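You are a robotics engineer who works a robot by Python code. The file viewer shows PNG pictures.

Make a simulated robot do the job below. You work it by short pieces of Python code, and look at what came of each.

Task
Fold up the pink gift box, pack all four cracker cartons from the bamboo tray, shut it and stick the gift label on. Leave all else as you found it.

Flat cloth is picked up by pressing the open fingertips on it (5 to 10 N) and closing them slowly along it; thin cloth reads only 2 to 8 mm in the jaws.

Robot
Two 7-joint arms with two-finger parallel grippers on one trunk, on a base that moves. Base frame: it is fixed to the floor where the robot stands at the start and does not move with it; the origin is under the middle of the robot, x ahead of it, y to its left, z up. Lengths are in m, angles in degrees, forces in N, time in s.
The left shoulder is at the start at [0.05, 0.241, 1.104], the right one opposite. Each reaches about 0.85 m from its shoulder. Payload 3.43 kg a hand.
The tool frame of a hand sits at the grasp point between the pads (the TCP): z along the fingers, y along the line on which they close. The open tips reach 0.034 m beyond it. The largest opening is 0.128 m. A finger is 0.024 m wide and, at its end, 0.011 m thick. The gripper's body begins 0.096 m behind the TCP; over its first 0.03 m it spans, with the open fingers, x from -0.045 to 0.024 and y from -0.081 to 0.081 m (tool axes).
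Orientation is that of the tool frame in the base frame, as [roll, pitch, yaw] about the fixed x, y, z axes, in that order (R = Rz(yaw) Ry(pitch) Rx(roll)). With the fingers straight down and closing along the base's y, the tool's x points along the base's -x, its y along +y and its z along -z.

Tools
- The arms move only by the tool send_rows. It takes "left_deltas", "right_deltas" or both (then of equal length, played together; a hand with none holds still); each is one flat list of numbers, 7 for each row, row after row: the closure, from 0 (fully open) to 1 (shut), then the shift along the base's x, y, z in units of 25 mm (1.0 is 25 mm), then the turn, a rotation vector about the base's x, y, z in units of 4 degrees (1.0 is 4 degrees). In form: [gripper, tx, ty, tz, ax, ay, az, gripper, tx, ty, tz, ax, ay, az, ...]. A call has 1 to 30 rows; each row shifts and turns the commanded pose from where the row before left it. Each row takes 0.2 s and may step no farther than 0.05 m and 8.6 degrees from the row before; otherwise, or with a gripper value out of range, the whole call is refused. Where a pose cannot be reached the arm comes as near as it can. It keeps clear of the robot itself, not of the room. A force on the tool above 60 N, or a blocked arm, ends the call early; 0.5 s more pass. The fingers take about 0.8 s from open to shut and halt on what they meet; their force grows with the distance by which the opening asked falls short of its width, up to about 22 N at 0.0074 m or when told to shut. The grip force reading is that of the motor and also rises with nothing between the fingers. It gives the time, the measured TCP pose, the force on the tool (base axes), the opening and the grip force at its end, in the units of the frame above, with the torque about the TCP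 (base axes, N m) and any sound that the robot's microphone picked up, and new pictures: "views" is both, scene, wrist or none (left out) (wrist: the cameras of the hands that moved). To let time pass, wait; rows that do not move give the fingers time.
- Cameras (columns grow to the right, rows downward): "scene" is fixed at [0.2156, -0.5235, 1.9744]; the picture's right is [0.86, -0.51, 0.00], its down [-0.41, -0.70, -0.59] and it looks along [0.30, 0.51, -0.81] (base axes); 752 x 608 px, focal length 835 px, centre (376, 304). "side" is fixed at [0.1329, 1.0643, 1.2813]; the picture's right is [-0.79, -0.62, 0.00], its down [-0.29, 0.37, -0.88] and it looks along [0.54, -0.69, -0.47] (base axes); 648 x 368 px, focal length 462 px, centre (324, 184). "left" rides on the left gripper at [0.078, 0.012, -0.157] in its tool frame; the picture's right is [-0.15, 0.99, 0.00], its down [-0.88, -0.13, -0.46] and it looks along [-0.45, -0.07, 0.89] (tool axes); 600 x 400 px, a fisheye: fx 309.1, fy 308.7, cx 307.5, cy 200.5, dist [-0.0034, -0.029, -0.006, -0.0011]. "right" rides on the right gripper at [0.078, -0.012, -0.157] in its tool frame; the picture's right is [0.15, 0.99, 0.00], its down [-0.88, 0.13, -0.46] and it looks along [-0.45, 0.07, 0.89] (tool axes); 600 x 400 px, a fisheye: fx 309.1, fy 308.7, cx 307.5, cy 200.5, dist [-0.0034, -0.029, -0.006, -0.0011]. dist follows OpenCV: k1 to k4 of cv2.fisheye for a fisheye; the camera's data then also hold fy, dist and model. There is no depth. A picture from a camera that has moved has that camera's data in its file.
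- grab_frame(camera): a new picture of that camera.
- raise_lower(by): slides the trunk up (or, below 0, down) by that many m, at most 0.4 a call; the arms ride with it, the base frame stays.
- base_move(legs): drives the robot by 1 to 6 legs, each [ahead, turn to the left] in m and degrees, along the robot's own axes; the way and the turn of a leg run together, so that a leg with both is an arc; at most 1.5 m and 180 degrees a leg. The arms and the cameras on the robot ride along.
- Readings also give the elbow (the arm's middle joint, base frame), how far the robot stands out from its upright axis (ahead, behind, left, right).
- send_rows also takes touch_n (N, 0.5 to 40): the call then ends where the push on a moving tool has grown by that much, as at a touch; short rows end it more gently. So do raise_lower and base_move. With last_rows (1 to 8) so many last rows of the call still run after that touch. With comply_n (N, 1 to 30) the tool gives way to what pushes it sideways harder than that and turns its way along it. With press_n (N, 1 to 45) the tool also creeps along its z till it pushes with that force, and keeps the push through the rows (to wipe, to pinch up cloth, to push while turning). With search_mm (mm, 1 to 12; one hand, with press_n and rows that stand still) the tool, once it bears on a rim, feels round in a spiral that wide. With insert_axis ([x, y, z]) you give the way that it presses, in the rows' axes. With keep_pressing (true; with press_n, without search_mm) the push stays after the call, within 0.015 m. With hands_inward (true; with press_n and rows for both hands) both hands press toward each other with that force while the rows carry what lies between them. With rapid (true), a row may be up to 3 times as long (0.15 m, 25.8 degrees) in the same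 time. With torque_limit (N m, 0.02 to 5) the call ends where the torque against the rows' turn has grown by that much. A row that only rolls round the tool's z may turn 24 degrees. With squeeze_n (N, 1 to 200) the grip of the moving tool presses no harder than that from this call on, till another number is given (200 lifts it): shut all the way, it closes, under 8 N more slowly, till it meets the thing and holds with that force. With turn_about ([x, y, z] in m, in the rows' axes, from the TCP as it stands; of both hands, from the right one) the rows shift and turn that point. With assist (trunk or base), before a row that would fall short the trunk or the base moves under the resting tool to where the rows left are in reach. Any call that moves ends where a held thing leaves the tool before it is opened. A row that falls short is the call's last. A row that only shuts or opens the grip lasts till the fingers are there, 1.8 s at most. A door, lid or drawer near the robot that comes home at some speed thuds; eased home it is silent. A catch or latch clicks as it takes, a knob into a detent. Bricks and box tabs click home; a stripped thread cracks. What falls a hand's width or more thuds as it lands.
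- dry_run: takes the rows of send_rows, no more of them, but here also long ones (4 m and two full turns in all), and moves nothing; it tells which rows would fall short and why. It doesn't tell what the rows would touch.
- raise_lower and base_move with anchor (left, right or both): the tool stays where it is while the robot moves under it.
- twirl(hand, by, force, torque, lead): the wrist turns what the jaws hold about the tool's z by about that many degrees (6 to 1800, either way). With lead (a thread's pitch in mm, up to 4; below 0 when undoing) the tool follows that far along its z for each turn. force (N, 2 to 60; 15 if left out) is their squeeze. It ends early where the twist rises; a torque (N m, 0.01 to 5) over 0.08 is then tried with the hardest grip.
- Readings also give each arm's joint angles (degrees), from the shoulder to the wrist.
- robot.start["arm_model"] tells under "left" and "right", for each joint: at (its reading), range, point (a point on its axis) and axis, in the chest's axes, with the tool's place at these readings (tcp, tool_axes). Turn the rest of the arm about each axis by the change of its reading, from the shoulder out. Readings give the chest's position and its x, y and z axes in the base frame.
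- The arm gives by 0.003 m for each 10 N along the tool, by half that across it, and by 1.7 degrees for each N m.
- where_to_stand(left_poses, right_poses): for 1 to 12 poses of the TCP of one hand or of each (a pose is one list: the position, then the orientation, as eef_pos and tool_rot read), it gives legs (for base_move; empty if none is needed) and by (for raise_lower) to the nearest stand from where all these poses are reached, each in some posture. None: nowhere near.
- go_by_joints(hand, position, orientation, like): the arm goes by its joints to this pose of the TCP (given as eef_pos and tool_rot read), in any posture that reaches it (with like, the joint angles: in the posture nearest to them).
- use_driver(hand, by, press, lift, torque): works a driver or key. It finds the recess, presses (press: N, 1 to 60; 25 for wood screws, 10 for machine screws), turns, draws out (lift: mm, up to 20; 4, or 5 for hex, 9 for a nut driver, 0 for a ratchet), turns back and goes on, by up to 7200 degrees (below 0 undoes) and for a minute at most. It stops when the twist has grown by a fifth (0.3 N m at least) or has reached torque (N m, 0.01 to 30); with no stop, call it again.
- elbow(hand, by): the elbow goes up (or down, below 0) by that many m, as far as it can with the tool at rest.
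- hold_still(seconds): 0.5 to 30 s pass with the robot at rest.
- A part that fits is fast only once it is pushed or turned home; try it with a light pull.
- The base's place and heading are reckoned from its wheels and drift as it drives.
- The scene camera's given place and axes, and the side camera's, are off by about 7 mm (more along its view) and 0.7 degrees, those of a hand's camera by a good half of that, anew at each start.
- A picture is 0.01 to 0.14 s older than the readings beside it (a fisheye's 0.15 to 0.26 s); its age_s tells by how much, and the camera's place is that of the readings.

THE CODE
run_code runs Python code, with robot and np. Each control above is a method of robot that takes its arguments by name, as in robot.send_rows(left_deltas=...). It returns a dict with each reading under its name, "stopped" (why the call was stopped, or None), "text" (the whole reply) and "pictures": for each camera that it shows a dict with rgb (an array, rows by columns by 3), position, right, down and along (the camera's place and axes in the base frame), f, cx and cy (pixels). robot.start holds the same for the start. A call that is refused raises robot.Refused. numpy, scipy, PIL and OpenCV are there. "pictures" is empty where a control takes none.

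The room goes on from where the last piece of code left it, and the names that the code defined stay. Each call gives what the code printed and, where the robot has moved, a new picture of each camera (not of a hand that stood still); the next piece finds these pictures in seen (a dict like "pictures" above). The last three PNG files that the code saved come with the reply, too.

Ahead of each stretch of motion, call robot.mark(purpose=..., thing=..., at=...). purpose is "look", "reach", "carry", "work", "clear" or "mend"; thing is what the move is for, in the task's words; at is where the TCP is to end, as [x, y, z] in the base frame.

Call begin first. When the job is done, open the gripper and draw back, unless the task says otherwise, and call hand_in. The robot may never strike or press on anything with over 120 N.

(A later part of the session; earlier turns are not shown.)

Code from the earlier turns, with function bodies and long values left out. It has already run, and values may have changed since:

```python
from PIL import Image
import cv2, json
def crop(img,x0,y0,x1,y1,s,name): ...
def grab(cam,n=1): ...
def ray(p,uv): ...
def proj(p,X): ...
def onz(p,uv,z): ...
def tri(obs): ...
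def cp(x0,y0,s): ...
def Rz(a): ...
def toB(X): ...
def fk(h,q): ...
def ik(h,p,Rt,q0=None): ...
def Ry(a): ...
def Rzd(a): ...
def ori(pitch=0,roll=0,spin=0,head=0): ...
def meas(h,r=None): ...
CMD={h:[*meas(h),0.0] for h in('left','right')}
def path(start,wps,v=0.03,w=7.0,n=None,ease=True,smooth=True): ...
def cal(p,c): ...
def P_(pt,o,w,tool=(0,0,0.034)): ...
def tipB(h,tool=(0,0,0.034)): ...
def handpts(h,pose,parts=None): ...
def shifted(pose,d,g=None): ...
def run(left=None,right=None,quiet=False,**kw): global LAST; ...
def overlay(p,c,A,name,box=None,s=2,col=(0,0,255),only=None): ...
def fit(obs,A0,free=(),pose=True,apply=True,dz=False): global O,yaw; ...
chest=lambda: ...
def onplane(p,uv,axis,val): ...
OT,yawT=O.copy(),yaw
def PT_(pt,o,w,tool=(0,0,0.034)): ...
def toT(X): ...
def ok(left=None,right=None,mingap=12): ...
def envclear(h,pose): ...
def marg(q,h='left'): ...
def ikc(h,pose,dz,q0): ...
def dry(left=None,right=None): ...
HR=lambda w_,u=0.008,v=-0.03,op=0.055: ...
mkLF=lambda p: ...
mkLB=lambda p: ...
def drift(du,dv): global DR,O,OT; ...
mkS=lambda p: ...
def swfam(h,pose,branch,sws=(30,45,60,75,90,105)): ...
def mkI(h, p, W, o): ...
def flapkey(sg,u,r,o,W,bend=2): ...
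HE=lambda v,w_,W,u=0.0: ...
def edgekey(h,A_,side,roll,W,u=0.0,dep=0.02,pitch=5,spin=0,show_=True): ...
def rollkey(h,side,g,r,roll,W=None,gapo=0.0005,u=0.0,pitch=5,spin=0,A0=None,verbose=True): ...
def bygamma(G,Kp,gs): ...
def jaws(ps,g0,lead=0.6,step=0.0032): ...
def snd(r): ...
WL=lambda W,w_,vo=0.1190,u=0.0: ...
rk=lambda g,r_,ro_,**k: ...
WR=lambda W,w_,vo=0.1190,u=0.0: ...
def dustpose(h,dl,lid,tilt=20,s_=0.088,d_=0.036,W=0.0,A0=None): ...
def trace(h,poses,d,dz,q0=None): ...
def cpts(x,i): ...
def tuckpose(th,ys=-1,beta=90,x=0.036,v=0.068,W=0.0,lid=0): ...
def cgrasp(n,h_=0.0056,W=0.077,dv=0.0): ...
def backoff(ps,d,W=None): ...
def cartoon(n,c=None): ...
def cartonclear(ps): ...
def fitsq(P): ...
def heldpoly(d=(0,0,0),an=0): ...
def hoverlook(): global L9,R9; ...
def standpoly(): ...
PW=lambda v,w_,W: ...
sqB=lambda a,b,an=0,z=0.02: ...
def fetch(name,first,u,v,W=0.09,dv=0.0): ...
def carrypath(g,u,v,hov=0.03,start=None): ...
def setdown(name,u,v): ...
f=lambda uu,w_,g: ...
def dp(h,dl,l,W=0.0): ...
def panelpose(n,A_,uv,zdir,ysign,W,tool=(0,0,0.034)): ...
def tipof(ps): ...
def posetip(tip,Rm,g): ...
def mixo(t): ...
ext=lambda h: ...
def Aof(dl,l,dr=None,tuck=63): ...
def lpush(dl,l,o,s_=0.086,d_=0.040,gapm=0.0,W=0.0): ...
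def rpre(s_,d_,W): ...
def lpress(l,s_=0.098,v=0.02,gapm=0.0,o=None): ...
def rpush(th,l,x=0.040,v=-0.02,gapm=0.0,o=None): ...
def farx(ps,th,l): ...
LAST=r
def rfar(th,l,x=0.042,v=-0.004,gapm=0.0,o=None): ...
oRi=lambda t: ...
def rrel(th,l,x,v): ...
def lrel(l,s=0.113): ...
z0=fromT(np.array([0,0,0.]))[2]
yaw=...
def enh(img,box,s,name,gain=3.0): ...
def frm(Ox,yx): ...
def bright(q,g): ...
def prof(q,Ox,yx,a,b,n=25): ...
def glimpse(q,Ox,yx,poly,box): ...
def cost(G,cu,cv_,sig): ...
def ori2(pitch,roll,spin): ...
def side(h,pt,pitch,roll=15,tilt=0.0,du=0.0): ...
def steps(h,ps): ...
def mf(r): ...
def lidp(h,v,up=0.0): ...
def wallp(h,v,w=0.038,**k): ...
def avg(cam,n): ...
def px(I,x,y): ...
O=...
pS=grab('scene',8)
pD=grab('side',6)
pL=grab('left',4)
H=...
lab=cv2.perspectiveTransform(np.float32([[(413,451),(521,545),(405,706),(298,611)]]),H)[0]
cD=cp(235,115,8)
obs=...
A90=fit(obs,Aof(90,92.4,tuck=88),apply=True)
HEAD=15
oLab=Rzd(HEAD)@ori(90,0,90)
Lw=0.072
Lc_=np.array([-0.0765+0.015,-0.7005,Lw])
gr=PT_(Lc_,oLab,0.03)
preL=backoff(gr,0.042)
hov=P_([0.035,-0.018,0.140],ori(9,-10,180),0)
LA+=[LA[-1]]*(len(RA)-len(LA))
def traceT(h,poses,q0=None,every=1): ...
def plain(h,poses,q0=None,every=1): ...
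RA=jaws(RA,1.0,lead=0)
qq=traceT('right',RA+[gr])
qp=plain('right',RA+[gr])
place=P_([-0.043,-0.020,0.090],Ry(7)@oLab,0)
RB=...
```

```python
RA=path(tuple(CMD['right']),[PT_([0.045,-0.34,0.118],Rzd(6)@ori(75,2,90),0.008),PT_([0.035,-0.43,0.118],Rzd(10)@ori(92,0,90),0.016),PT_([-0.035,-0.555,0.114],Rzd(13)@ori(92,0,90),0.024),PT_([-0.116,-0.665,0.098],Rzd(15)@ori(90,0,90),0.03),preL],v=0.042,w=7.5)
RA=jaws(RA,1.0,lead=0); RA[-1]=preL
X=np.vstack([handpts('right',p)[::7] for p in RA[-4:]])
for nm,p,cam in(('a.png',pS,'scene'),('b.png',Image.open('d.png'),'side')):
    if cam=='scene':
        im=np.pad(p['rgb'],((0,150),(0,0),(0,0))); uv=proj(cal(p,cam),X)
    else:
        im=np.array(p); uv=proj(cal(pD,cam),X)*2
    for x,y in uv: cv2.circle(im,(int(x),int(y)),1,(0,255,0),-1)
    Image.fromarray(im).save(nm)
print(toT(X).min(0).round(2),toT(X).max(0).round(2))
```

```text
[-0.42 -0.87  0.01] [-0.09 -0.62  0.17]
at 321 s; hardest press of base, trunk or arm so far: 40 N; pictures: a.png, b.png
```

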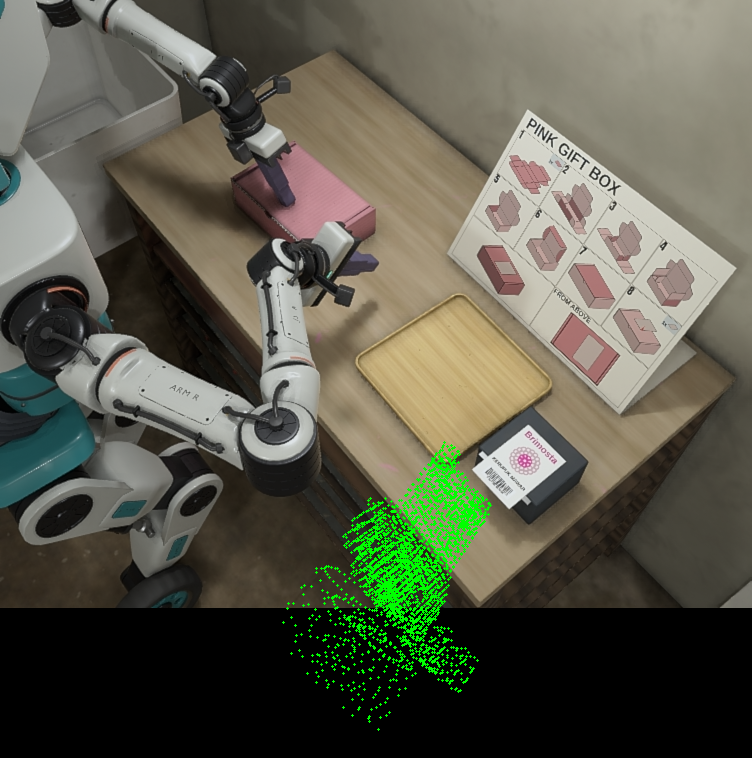

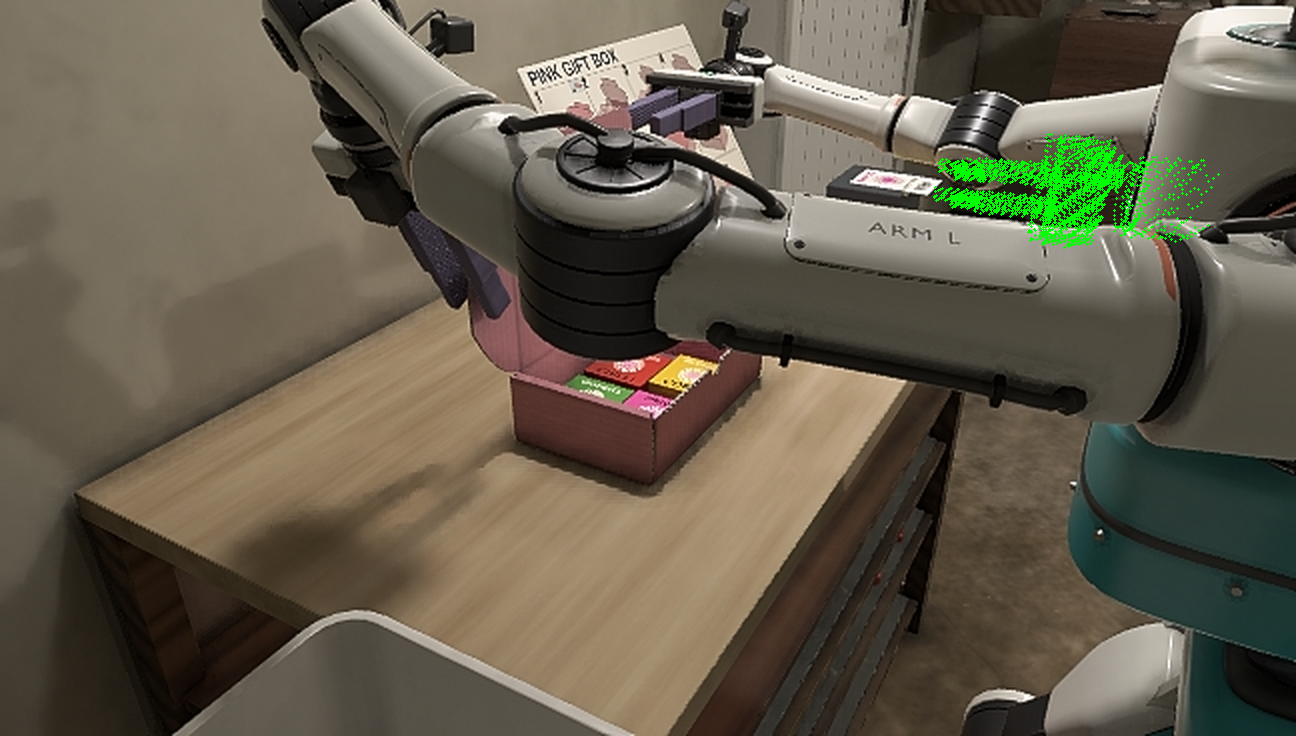

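```python
RA+=[preL]*2
LA=path(tuple(CMD['left']),[shifted(CMD['left'],(0.003,0,0.025)),hov],v=0.025); LA+=[LA[-1]]*(len(RA)-len(LA))
print(steps('right',RA),[envclear('right',p) for p in RA])
if ok(LA,RA):
    robot.mark(purpose='reach',thing='gift label',at=gr[0].round(4).tolist())
    r=run(LA,RA); print(snd(r),toT(r['right_elbow']).round(2))
    pS=grab('scene',4); pR=grab('right',6); pD=grab('side',4); pL=grab('left',3)
    crop(pR['rgb'],220,20,420,260,5,'a.png'); crop(pS['rgb'],400,395,600,575,6,'b.png'); crop(pD['rgb'],235,115,385,250,7,'c.png')
```

```text
(np.float64(0.041), np.float64(7.3)) [{}, {}, {}, {}, {}, {}, {}, {}, {}, {}, {}, {}, {}, {}, {}, {}, {}, {}]
rows 18 min gap 170 | every row is in reach
t 325.3 stopped: None {}
  left box [ 0.0298 -0.0123  0.1692] err mm [ 0.1 -0.1 -3.9] ang 0.2 F [0.5 0.2 0.3] T [ 0.01 -0.01 -0.02] w 0.0 ff 15.8 q [110, 2, -107, 57, -66, 74, 55]
  right box [-0.2226 -0.6419  0.0712] err mm [-0.1  0.6 -0.8] ang 0.1 F [-0.5  0.2  0.9] T [-0.02  0.01  0.01] w 0.0323 ff 0.1 q [66, 95, -132, 62, -118, -79, 127]
[] [-0.46 -0.61  0.3 ]
at 325 s; hardest press of base, trunk or arm so far: 40 N; pictures: scene, right, left, side, a.png, b.png, c.png
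```

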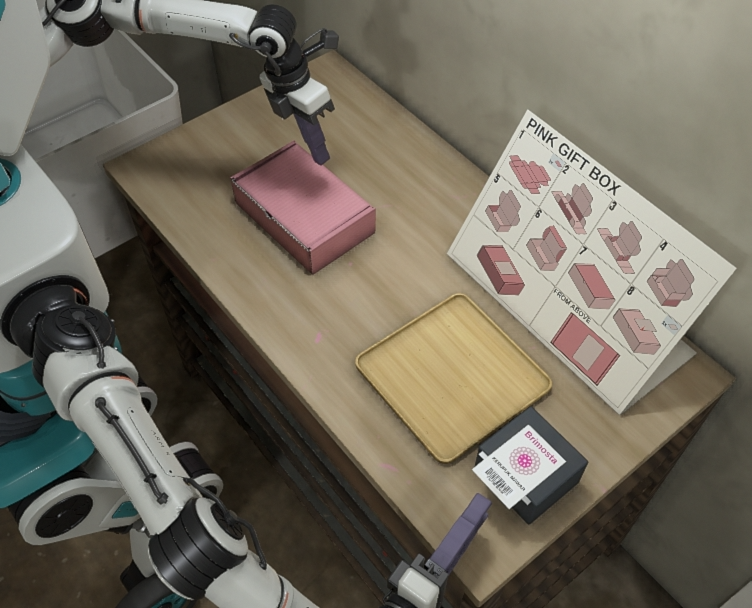

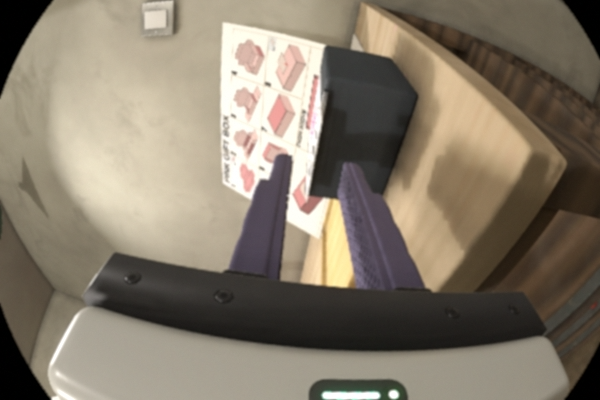

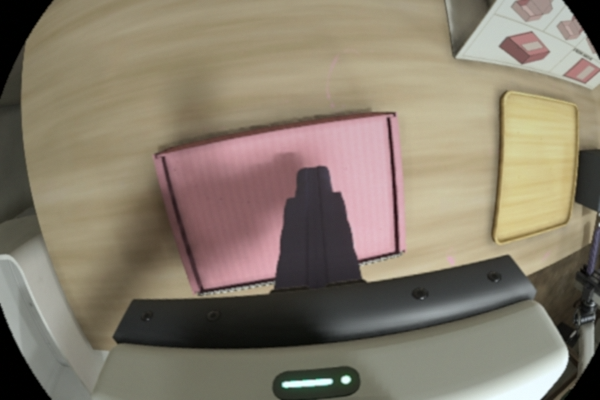

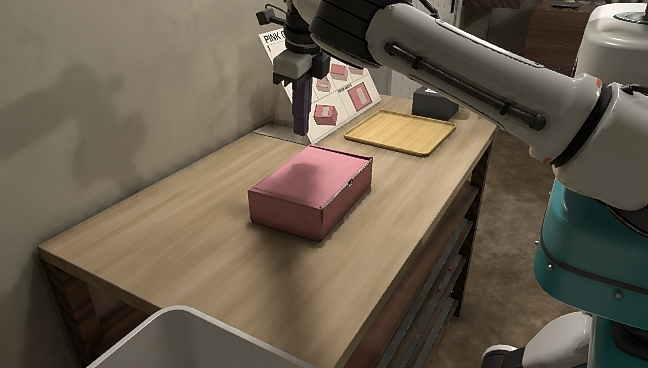

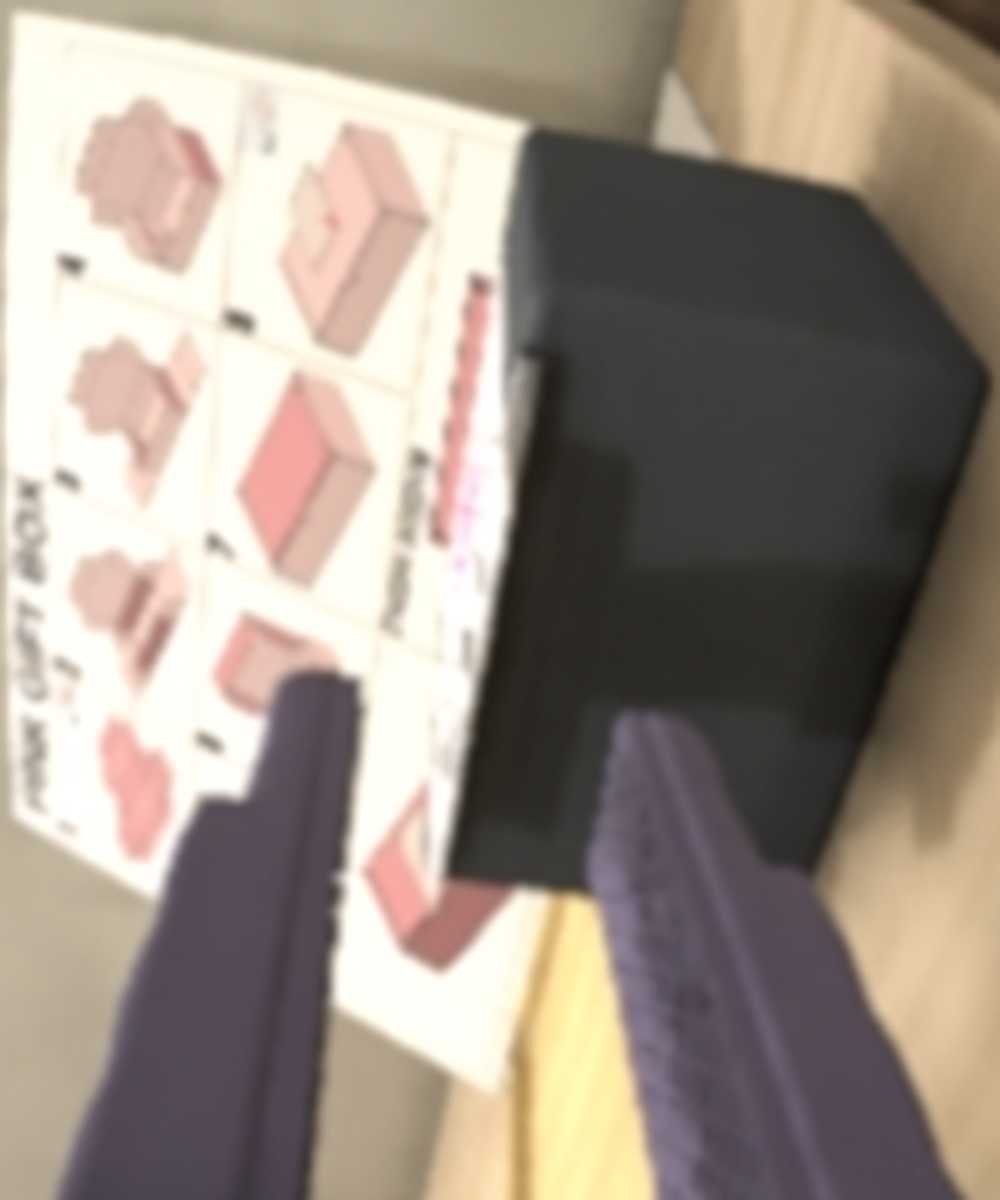

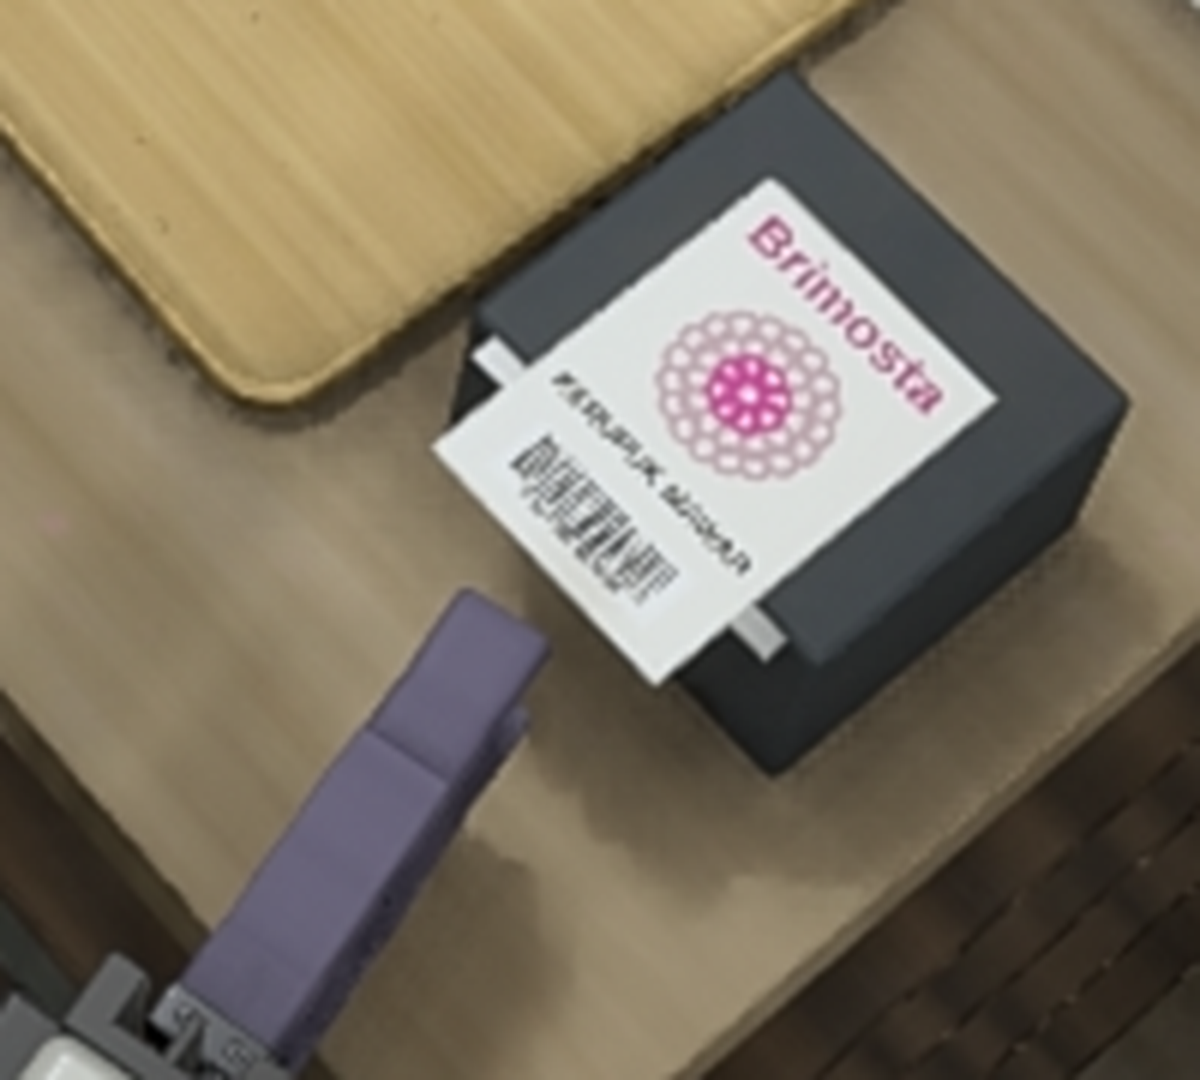

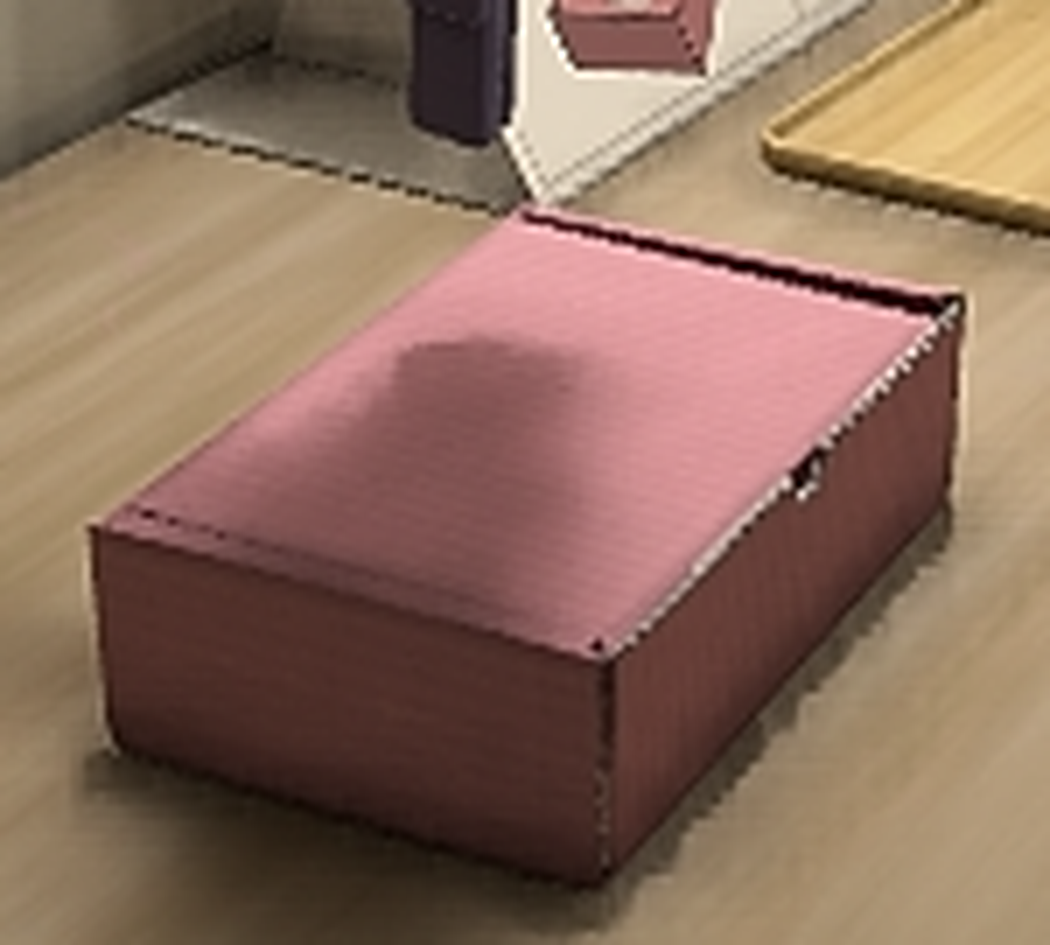

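```python
qR=cal(pR,'right'); qS=cal(pS,'scene'); cR=cp(220,20,5); cS=cp(400,395,6)
p,Rm=meas('right'); w_=LAST['right_grip_width']/2
# finger tip corners seen in the scene camera against where the arm says they are
for nm,tl,pxl in(('upper tip left',(-.012,-(w_+.0105),.034),cS(467,587)),('upper tip right',(.012,-(w_+.0105),.034),cS(551,640))):
    X=p+Rm@np.array(tl); Y=onz(qS,np.array([pxl]),X[2])[0]; print(nm,toT(X).round(4),((toT(Y)-toT(X))*1000).round(1))
for nm,tl,pxl in(('upper inner',(.012,-w_,.034),cR(358,678)),('lower inner',(.012,w_,.034),cR(620,712))):
    print(nm,(proj(qR,p+Rm@np.array(tl))[0]-pxl).round(1))
# label edge: intersect wrist rays with the vertical plane of the front edge
for pxl in (cR(513,500),cR(497,600),cR(478,700),cR(460,800),cR(447,872)):
    d=ray(qR,np.array([pxl]))[0]@Rz(yawT); o=toT(qR['position']); t=(-0.0765-o[0])/d[0]; print('edge',(o+d*t).round(4))
for nm,a,b in(('disp foot fr',cR(988,378),cS(775,776)),('disp top fr',cR(545,297),cS(820,668)),('bar right front',cR(543,360),cS(767,662)),('disp top br',cR(530,130),cS(1128,402))):
    X,res=tri([(qR,a),(qS,b)]); print(nm,toT(X).round(4),res)
for w in (0.070,0.073): print(w,{k:toT(onz(qS,np.array([v]),z0+w)[0]).round(4)[:2].tolist() for k,v in {'fl':cS(432,447),'fr':cS(656,687),'bl':cS(770,177),'br':cS(998,399)}.items()})
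```

```text
upper tip left [-0.1053 -0.6992  0.0979] [ 1.6 -0.5  0. ]
upper tip right [-0.0992 -0.7224  0.0979] [1.6 1.2 0. ]
upper inner [2.3 1.1]
lower inner [-0.6  1.4]
edge [-0.0765 -0.7401  0.0718]
edge [-0.0765 -0.7241  0.0713]
edge [-0.0765 -0.7069  0.0713]
edge [-0.0765 -0.688   0.0711]
edge [-0.0765 -0.6732  0.071 ]
disp foot fr [-0.0416 -0.7589 -0.0006] [array([-0. ,  0.2]), array([0.2, 0. ])]
disp top fr [-0.0428 -0.7586  0.0699] [array([ 0.1, -0.7]), array([-0.3, -0.2])]
bar right front [-0.0508 -0.7505  0.0691] [array([-0.1,  0.5]), array([0.3, 0.1])]
disp top br [ 0.0632 -0.7587  0.0709] [array([-0.1,  0.5]), array([0.4, 0.2])]
0.07 {'fl': [-0.0757, -0.6615], 'fr': [-0.0759, -0.7385], 'bl': [0.0391, -0.6607], 'br': [0.0396, -0.7377]}
0.073 {'fl': [-0.0768, -0.6623], 'fr': [-0.0771, -0.7391], 'bl': [0.0376, -0.6615], 'br': [0.0381, -0.7384]}
at 325 s; hardest press of base, trunk or arm so far: 40 N; pictures: none, as the robot has not moved
```

```python
gr=PT_([-0.0625,-0.7002,0.0718],oLab,0.0)
Rr=[backoff(gr,d,W) for d,W in [(0.034,.03),(0.020,.026),(0.007,.019),(0.0,.012),(0,.005),(0,0),(0,0),(0,0),(0,0)]]
robot.mark(purpose='reach',thing='gift label',at=gr[0].round(4).tolist())
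r=run(None,Rr); print(snd(r),mf(r),toT(meas('right')[0]+meas('right')[1][:,2]*.034).round(4))
pG=meas('right')
if not r['stopped']:
    TT=lambda d:Rz(yawT)@np.array(d)
    Rr=[(gr[0]+TT([-0.012*k,0,0.016*k]),gr[1],1.0) for k in(0.2,0.5,0.9,1.3,1.5,1.5)]
    robot.mark(purpose='carry',thing='gift label',at=Rr[-1][0].round(4).tolist())
    r=run(None,Rr,touch_n=7); print(snd(r))
pS=grab('scene',3); pR=grab('right',4)
crop(pR['rgb'],220,20,420,260,5,'a.png'); crop(pS['rgb'],400,395,600,575,6,'b.png')
```

```text
t 327.7 stopped: None {}
  left box [ 0.0297 -0.0122  0.1692] err mm [ 0.  -0.  -3.9] ang 0.2 F [0.2 0.3 0.3] T [ 0.01 -0.    0.02] w 0.0 ff 16.4 q [110, 2, -107, 57, -66, 74, 55]
  right box [-0.1822 -0.6343  0.0725] err mm [ 0.2 -0.9  0.7] ang 0.4 F [-0.1  0.2  2.6] T [-0.06 -0.13 -0.16] w 0.0002 ff 22.7 q [67, 92, -128, 62, -119, -74, 127]
[] {'left': [0.1, -0.1, -0.2], 'right': [0.3, -0.2, 1.6]} [-0.0623 -0.701   0.0727]
t 329.5 stopped: None {}
  left box [ 0.0298 -0.0123  0.1691] err mm [ 0.1 -0.1 -4. ] ang 0.2 F [0.  0.2 0. ] T [-0.01  0.02  0.01] w 0.0 ff 15.6 q [110, 2, -108, 58, -66, 74, 55]
  right box [-0.2003 -0.6335  0.0969] err mm [ 0.1 -1.   1.1] ang 0.1 F [-0.9 -0.6 -0.3] T [-0.02 -0.01  0.01] w 0.0002 ff 21.8 q [68, 99, -123, 68, -125, -71, 129]
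[]
at 330 s; hardest press of base, trunk or arm so far: 40 N; pictures: scene, right, side, a.png, b.png
```

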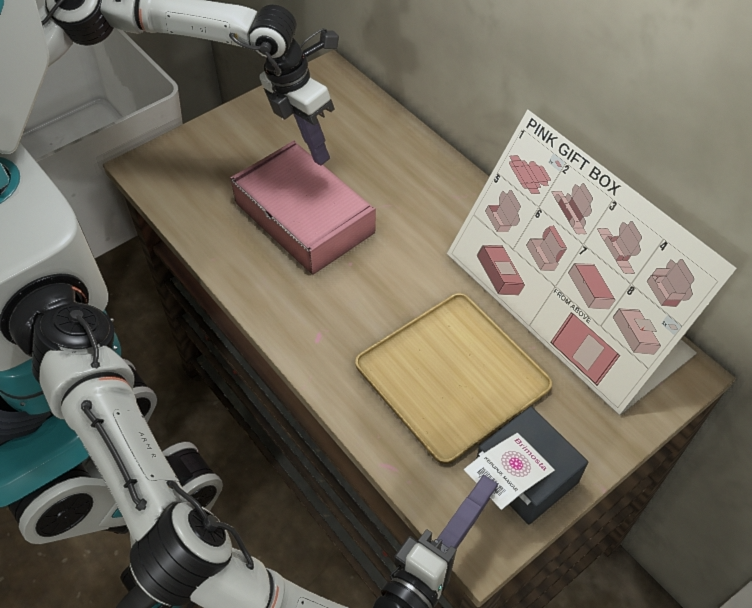

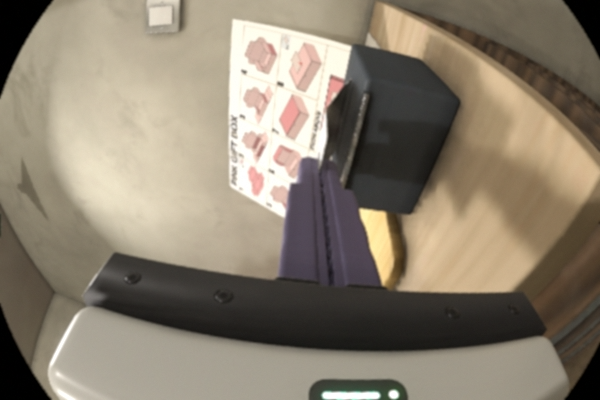

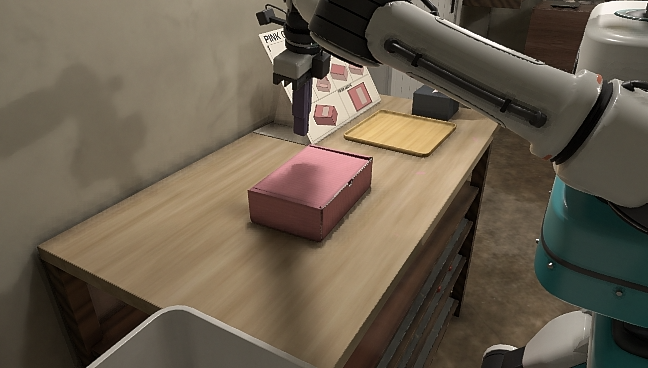

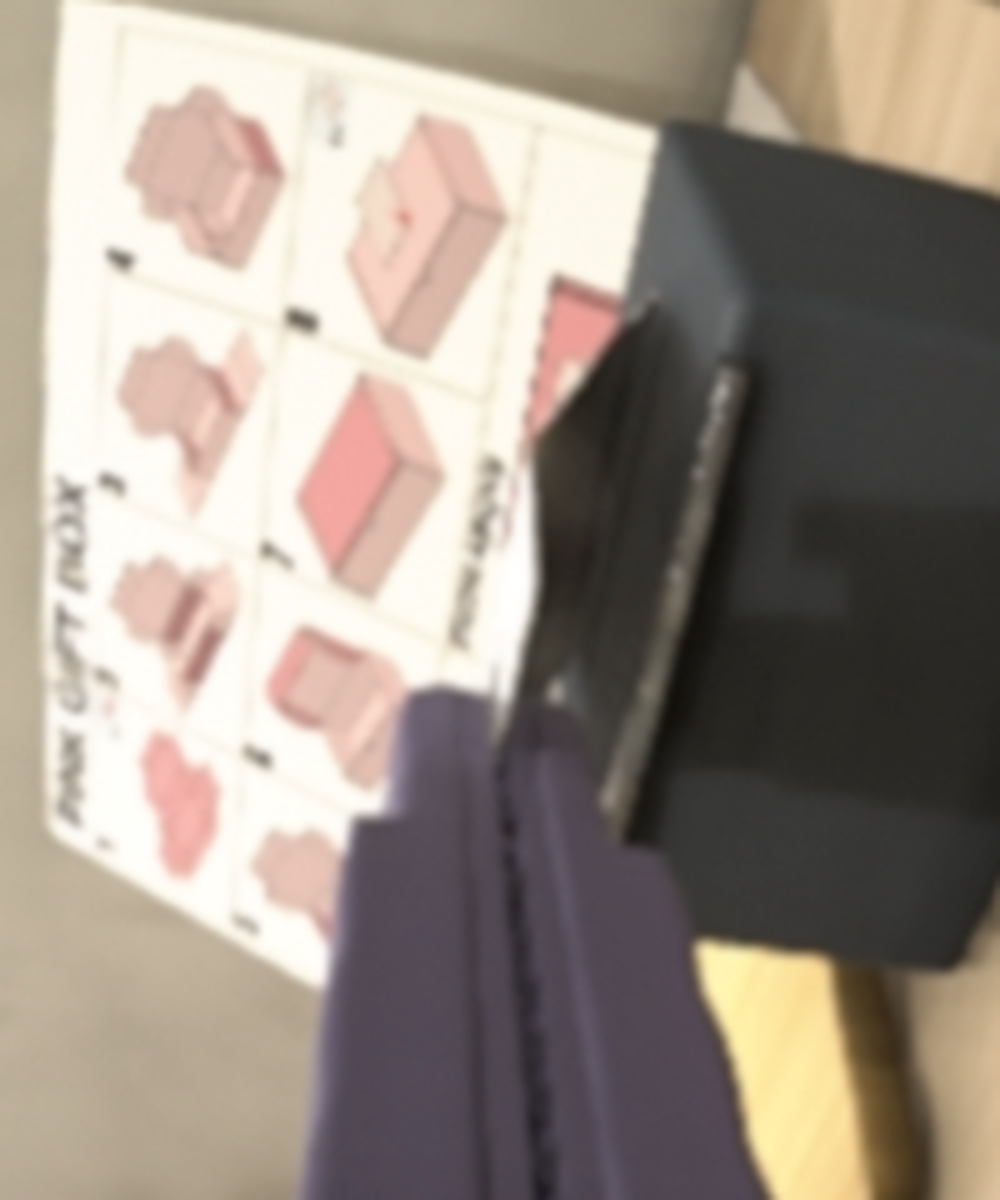

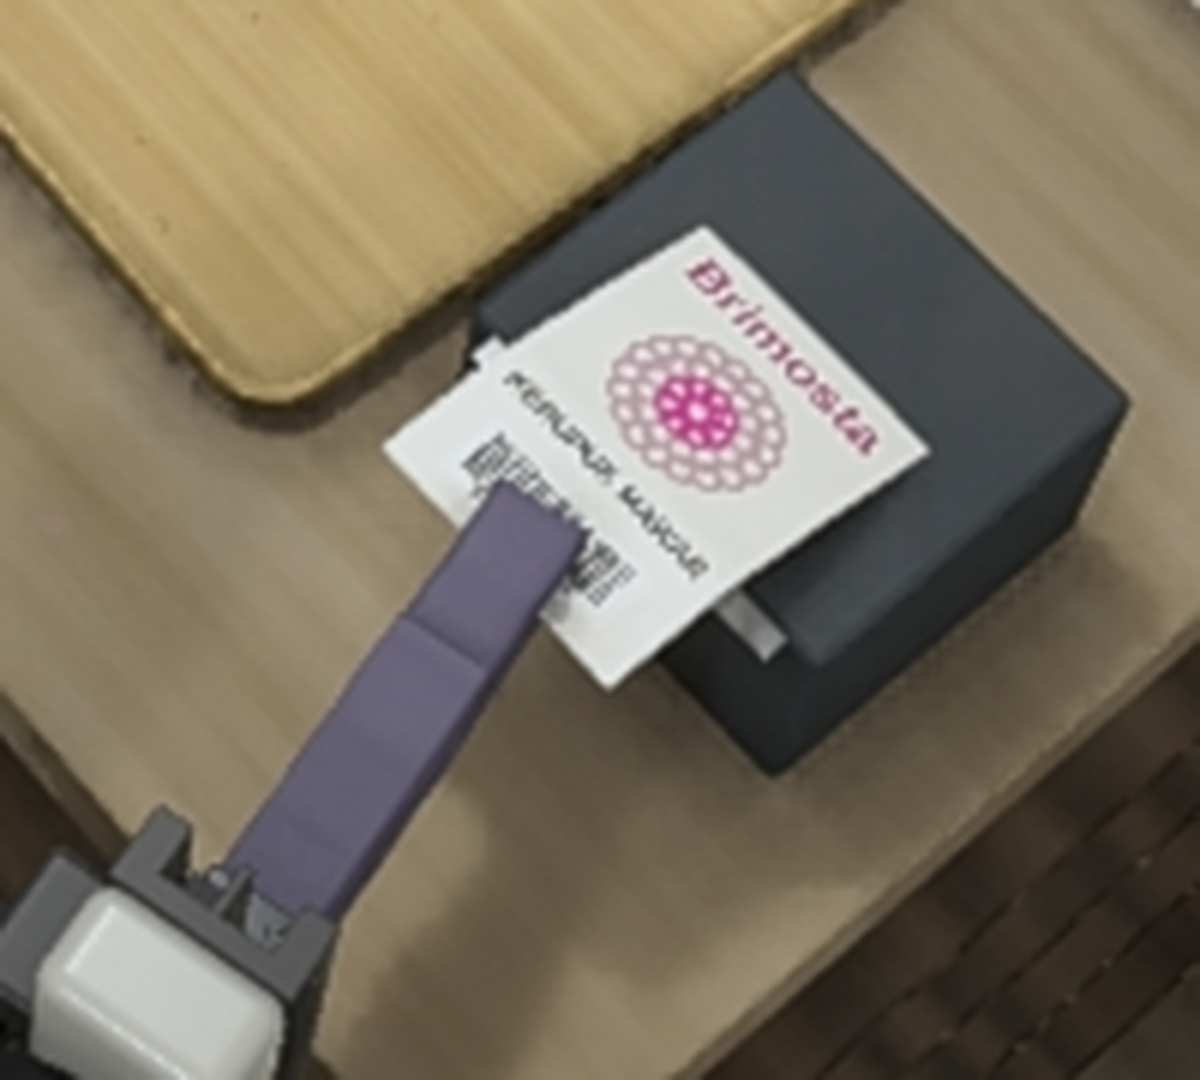

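```python
st=tuple(CMD['right'])
RB=path(st,[PT_([-0.075,-0.69,0.135],oLab,0),PT_([-0.02,-0.56,0.150],oLab,0),PT_([0.025,-0.40,0.150],Rz(np.radians(2))@oLab,0),PT_([0.030,-0.27,0.146],Rz(yaw-yawT)@oLab,0)],v=0.036)
RB+=[RB[-1]]*3
plain('right',RB[:-3],None,3)
if ok(None,RB):
    robot.mark(purpose='carry',thing='gift label',at=P_([-0.042,-0.020,0.085],oLab,0)[0].round(4).tolist())
    r=run(None,RB); print(snd(r),toT(r['right_elbow']).round(2))
pS=grab('scene',4); pR=grab('right',4); pD=grab('side',4); pL=grab('left',4)
crop(pR['rgb'],250,20,450,260,4,'a.png'); crop(pS['rgb'],320,190,460,330,7,'b.png'); crop(pD['rgb'],330,70,450,160,8,'c.png')
```

```text
[-0.079 -0.697  0.109] [68, 101, -119, 71, -128, -68, 130] err 0.0 0.0 elbow [-0.49 -0.6   0.32]
    [-0.046 -0.622  0.143] [69, 109, -109, 93, -131, -50, 124] err 0.0 0.0 elbow [-0.52 -0.6   0.33]
    [-0.01  -0.523  0.15 ] [76, 108, -111, 111, -117, -35, 105] err 0.0 0.0 elbow [-0.52 -0.6   0.32]
    [ 0.019 -0.42   0.15 ] [80, 99, -115, 123, -85, -32, 69] err 0.0 0.0 elbow [-0.47 -0.61  0.3 ]
    [ 0.028 -0.314  0.147] [79, 84, -117, 131, -58, -45, 39] err 0.0 0.0 elbow [-0.4  -0.6   0.29]
    [ 0.03  -0.27   0.146] [78, 76, -117, 133, -51, -52, 32] err 0.0 0.0 elbow [-0.35 -0.59  0.28]
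rows 18 min gap 171 | every row is in reach
t 333.2 stopped: None {}
  left box [ 0.0298 -0.0123  0.1691] err mm [ 0.1 -0.1 -4. ] ang 0.2 F [-0.1  0.  -0.1] T [-0.01 -0.01 -0.03] w 0.0 ff 16.2 q [110, 2, -107, 58, -66, 74, 55]
  right box [-0.0661 -0.2089  0.1458] err mm [ 0.7  1.6 -0.2] ang 0.2 F [-0.5  0.3 -0.1] T [-0.01  0.    0.  ] w 0.0002 ff 22.3 q [76, 76, -114, 134, -50, -52, 30]
[] [-0.36 -0.59  0.28]
at 333 s; hardest press of base, trunk or arm so far: 40 N; pictures: scene, right, side, a.png, b.png, c.png
```

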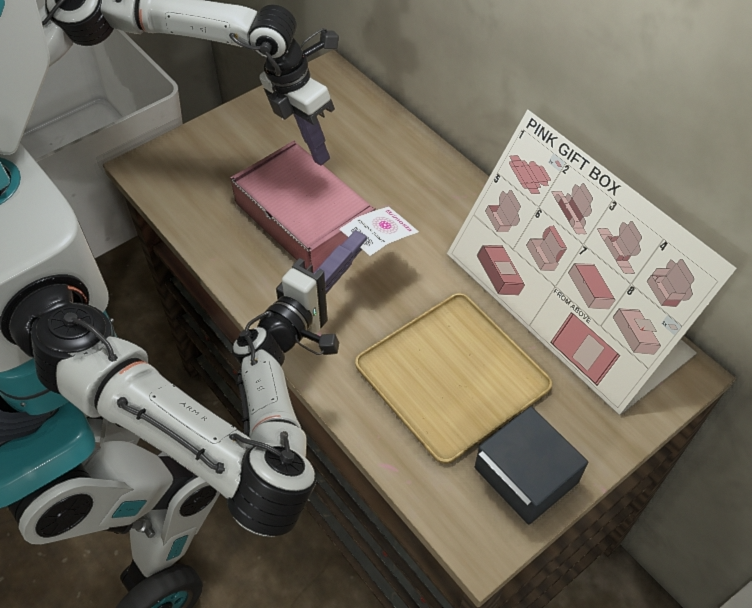

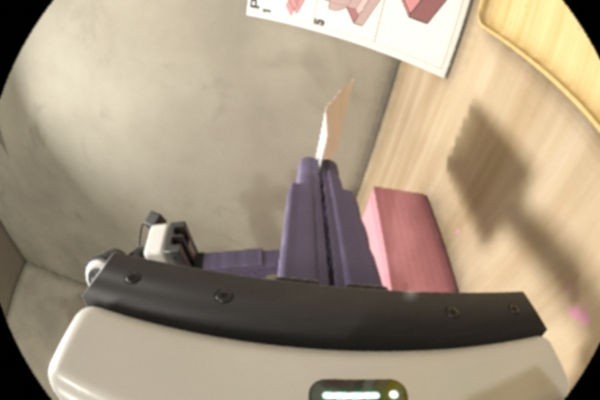

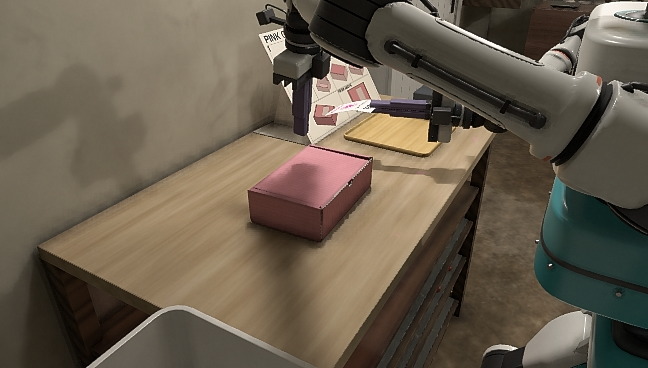

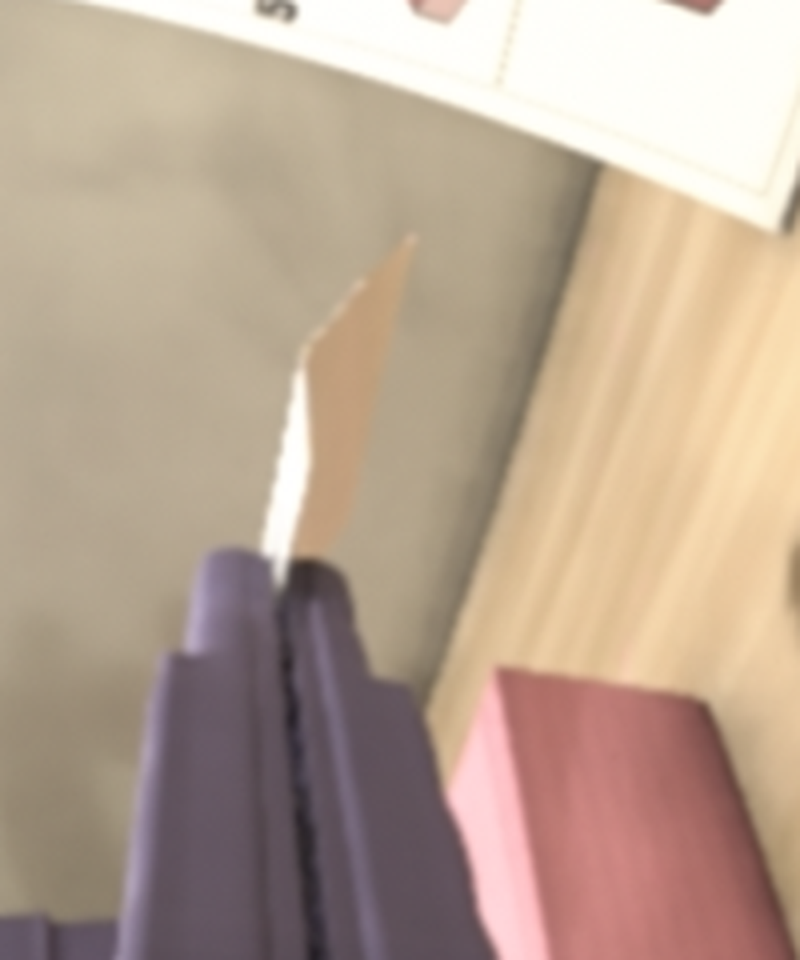

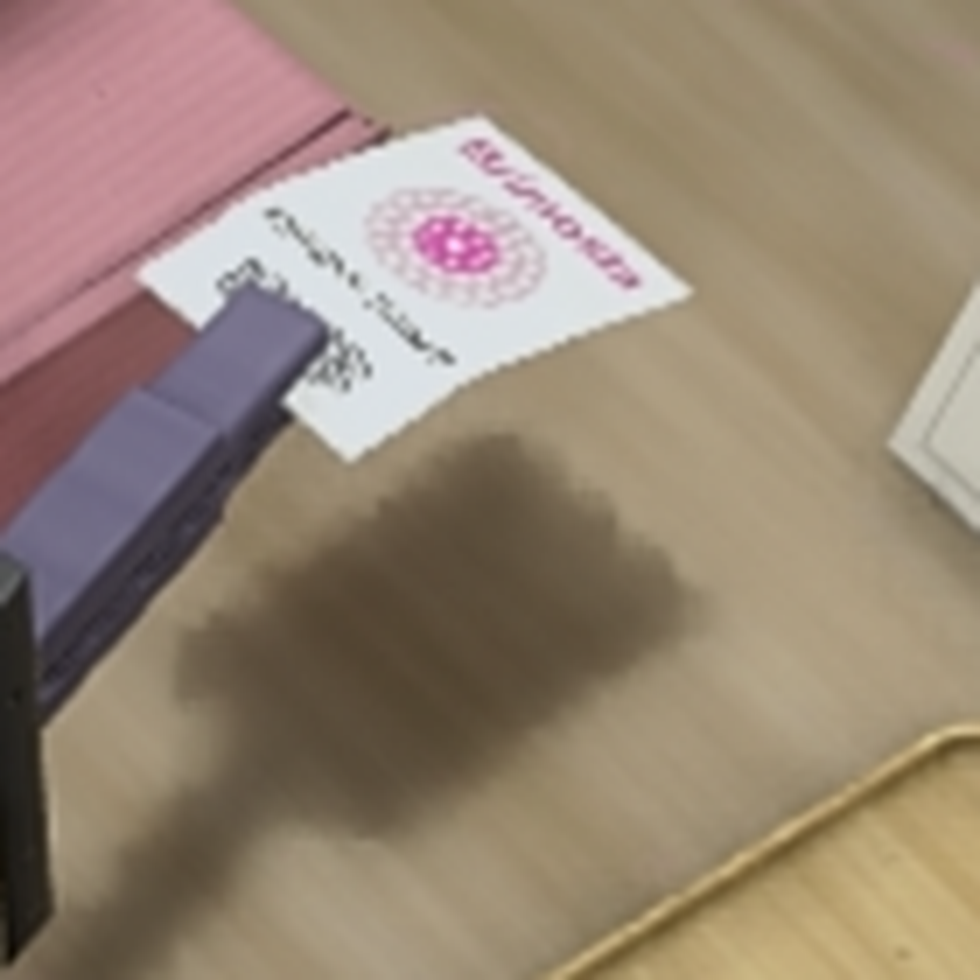

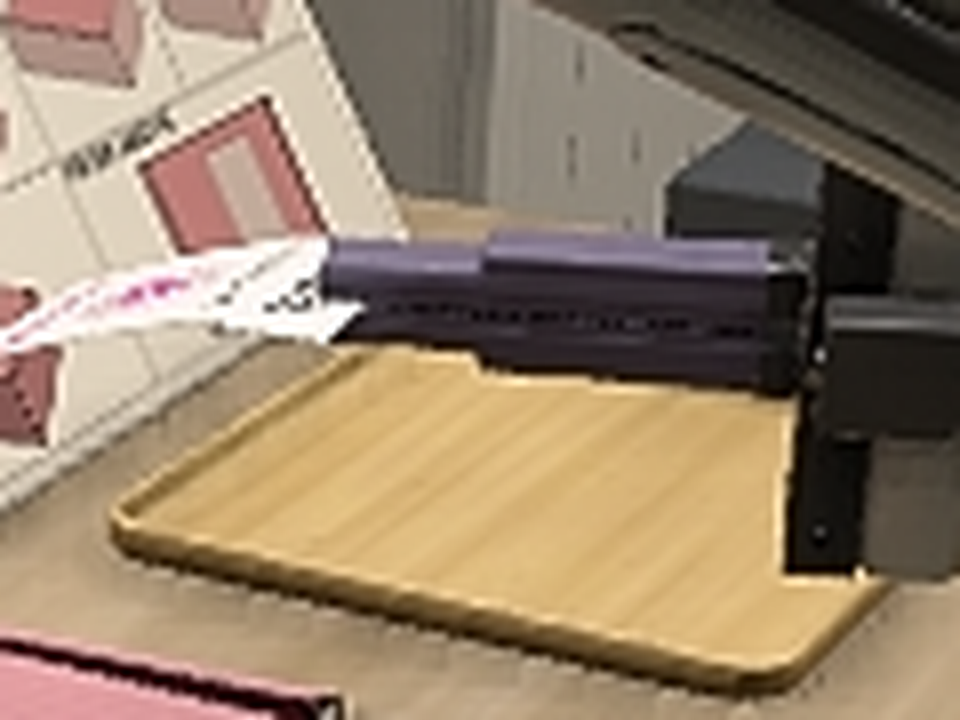

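```python
qR=cal(pR,'right'); qS=cal(pS,'scene'); qD=cal(pD,'side'); cR=cp(250,20,4); cS=cp(320,190,7); cD=cp(330,70,8)
tip=tipB('right'); print('tip',tip.round(4))
p,Rm=meas('right')
for nm,tl,pxl in(('upper tip left',(-.012,-.0106,.034),cS(247,281)),('upper tip right',(.012,-.0106,.034),cS(327,320))):
    X=p+Rm@np.array(tl); Y=onz(qS,np.array([pxl]),X[2])[0]; print(nm,((toB(Y)-toB(X))*1000).round(1))
X,res=tri([(qR,cR(414,235)),(qS,cS(694,291))]); print('far right',((toB(X)-tip)*1000).round(1),res); wf=toB(X)[2]
X,res=tri([(qR,cR(310,462)),(qS,cS(350,463))]); print('near right',((toB(X)-tip)*1000).round(1),res)
X,res=tri([(qR,cR(302,358)),(qS,cS(460,385))]); print('knee right',((toB(X)-tip)*1000).round(1),res)
for nm,pxl,w in(('near left',cS(135,272),tip[2]),('near right',cS(350,463),tip[2]),('far left',cS(480,114),wf),('far right',cS(694,291),wf)):
    print(nm,((onplane(qS,np.array([pxl]),2,w)[0]-tip)*1000).round(1))
crop(pD['rgb'],315,90,385,125,16,'a.png')
overlay(pS,'scene',A90,'b.png',box=(220,130,400,290),s=6,only=['lid','SR','F','SL'])
```

```text
tip [-0.0332 -0.2002  0.1457]
upper tip left [ 0.1 -2.   0. ]
upper tip right [0.  0.1 0. ]
far right [ 95.1 -39.  -25.4] [array([ 0.5, -0.8]), array([-0.3, -0.3])]
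near right [-15.4 -39.7  -0. ] [array([ 0.3, -0.8]), array([-0.2, -0.2])]
knee right [ 18.6 -39.5   0.5] [array([ 0.4, -0.7]), array([-0.2, -0.2])]
near left [-14.8  36.1   0. ]
near right [-15.3 -40.2   0. ]
far left [ 95.1  36.1 -25.4]
far right [ 95.  -39.9 -25.4]
at 333 s; hardest press of base, trunk or arm so far: 40 N; pictures: a.png, b.png
```

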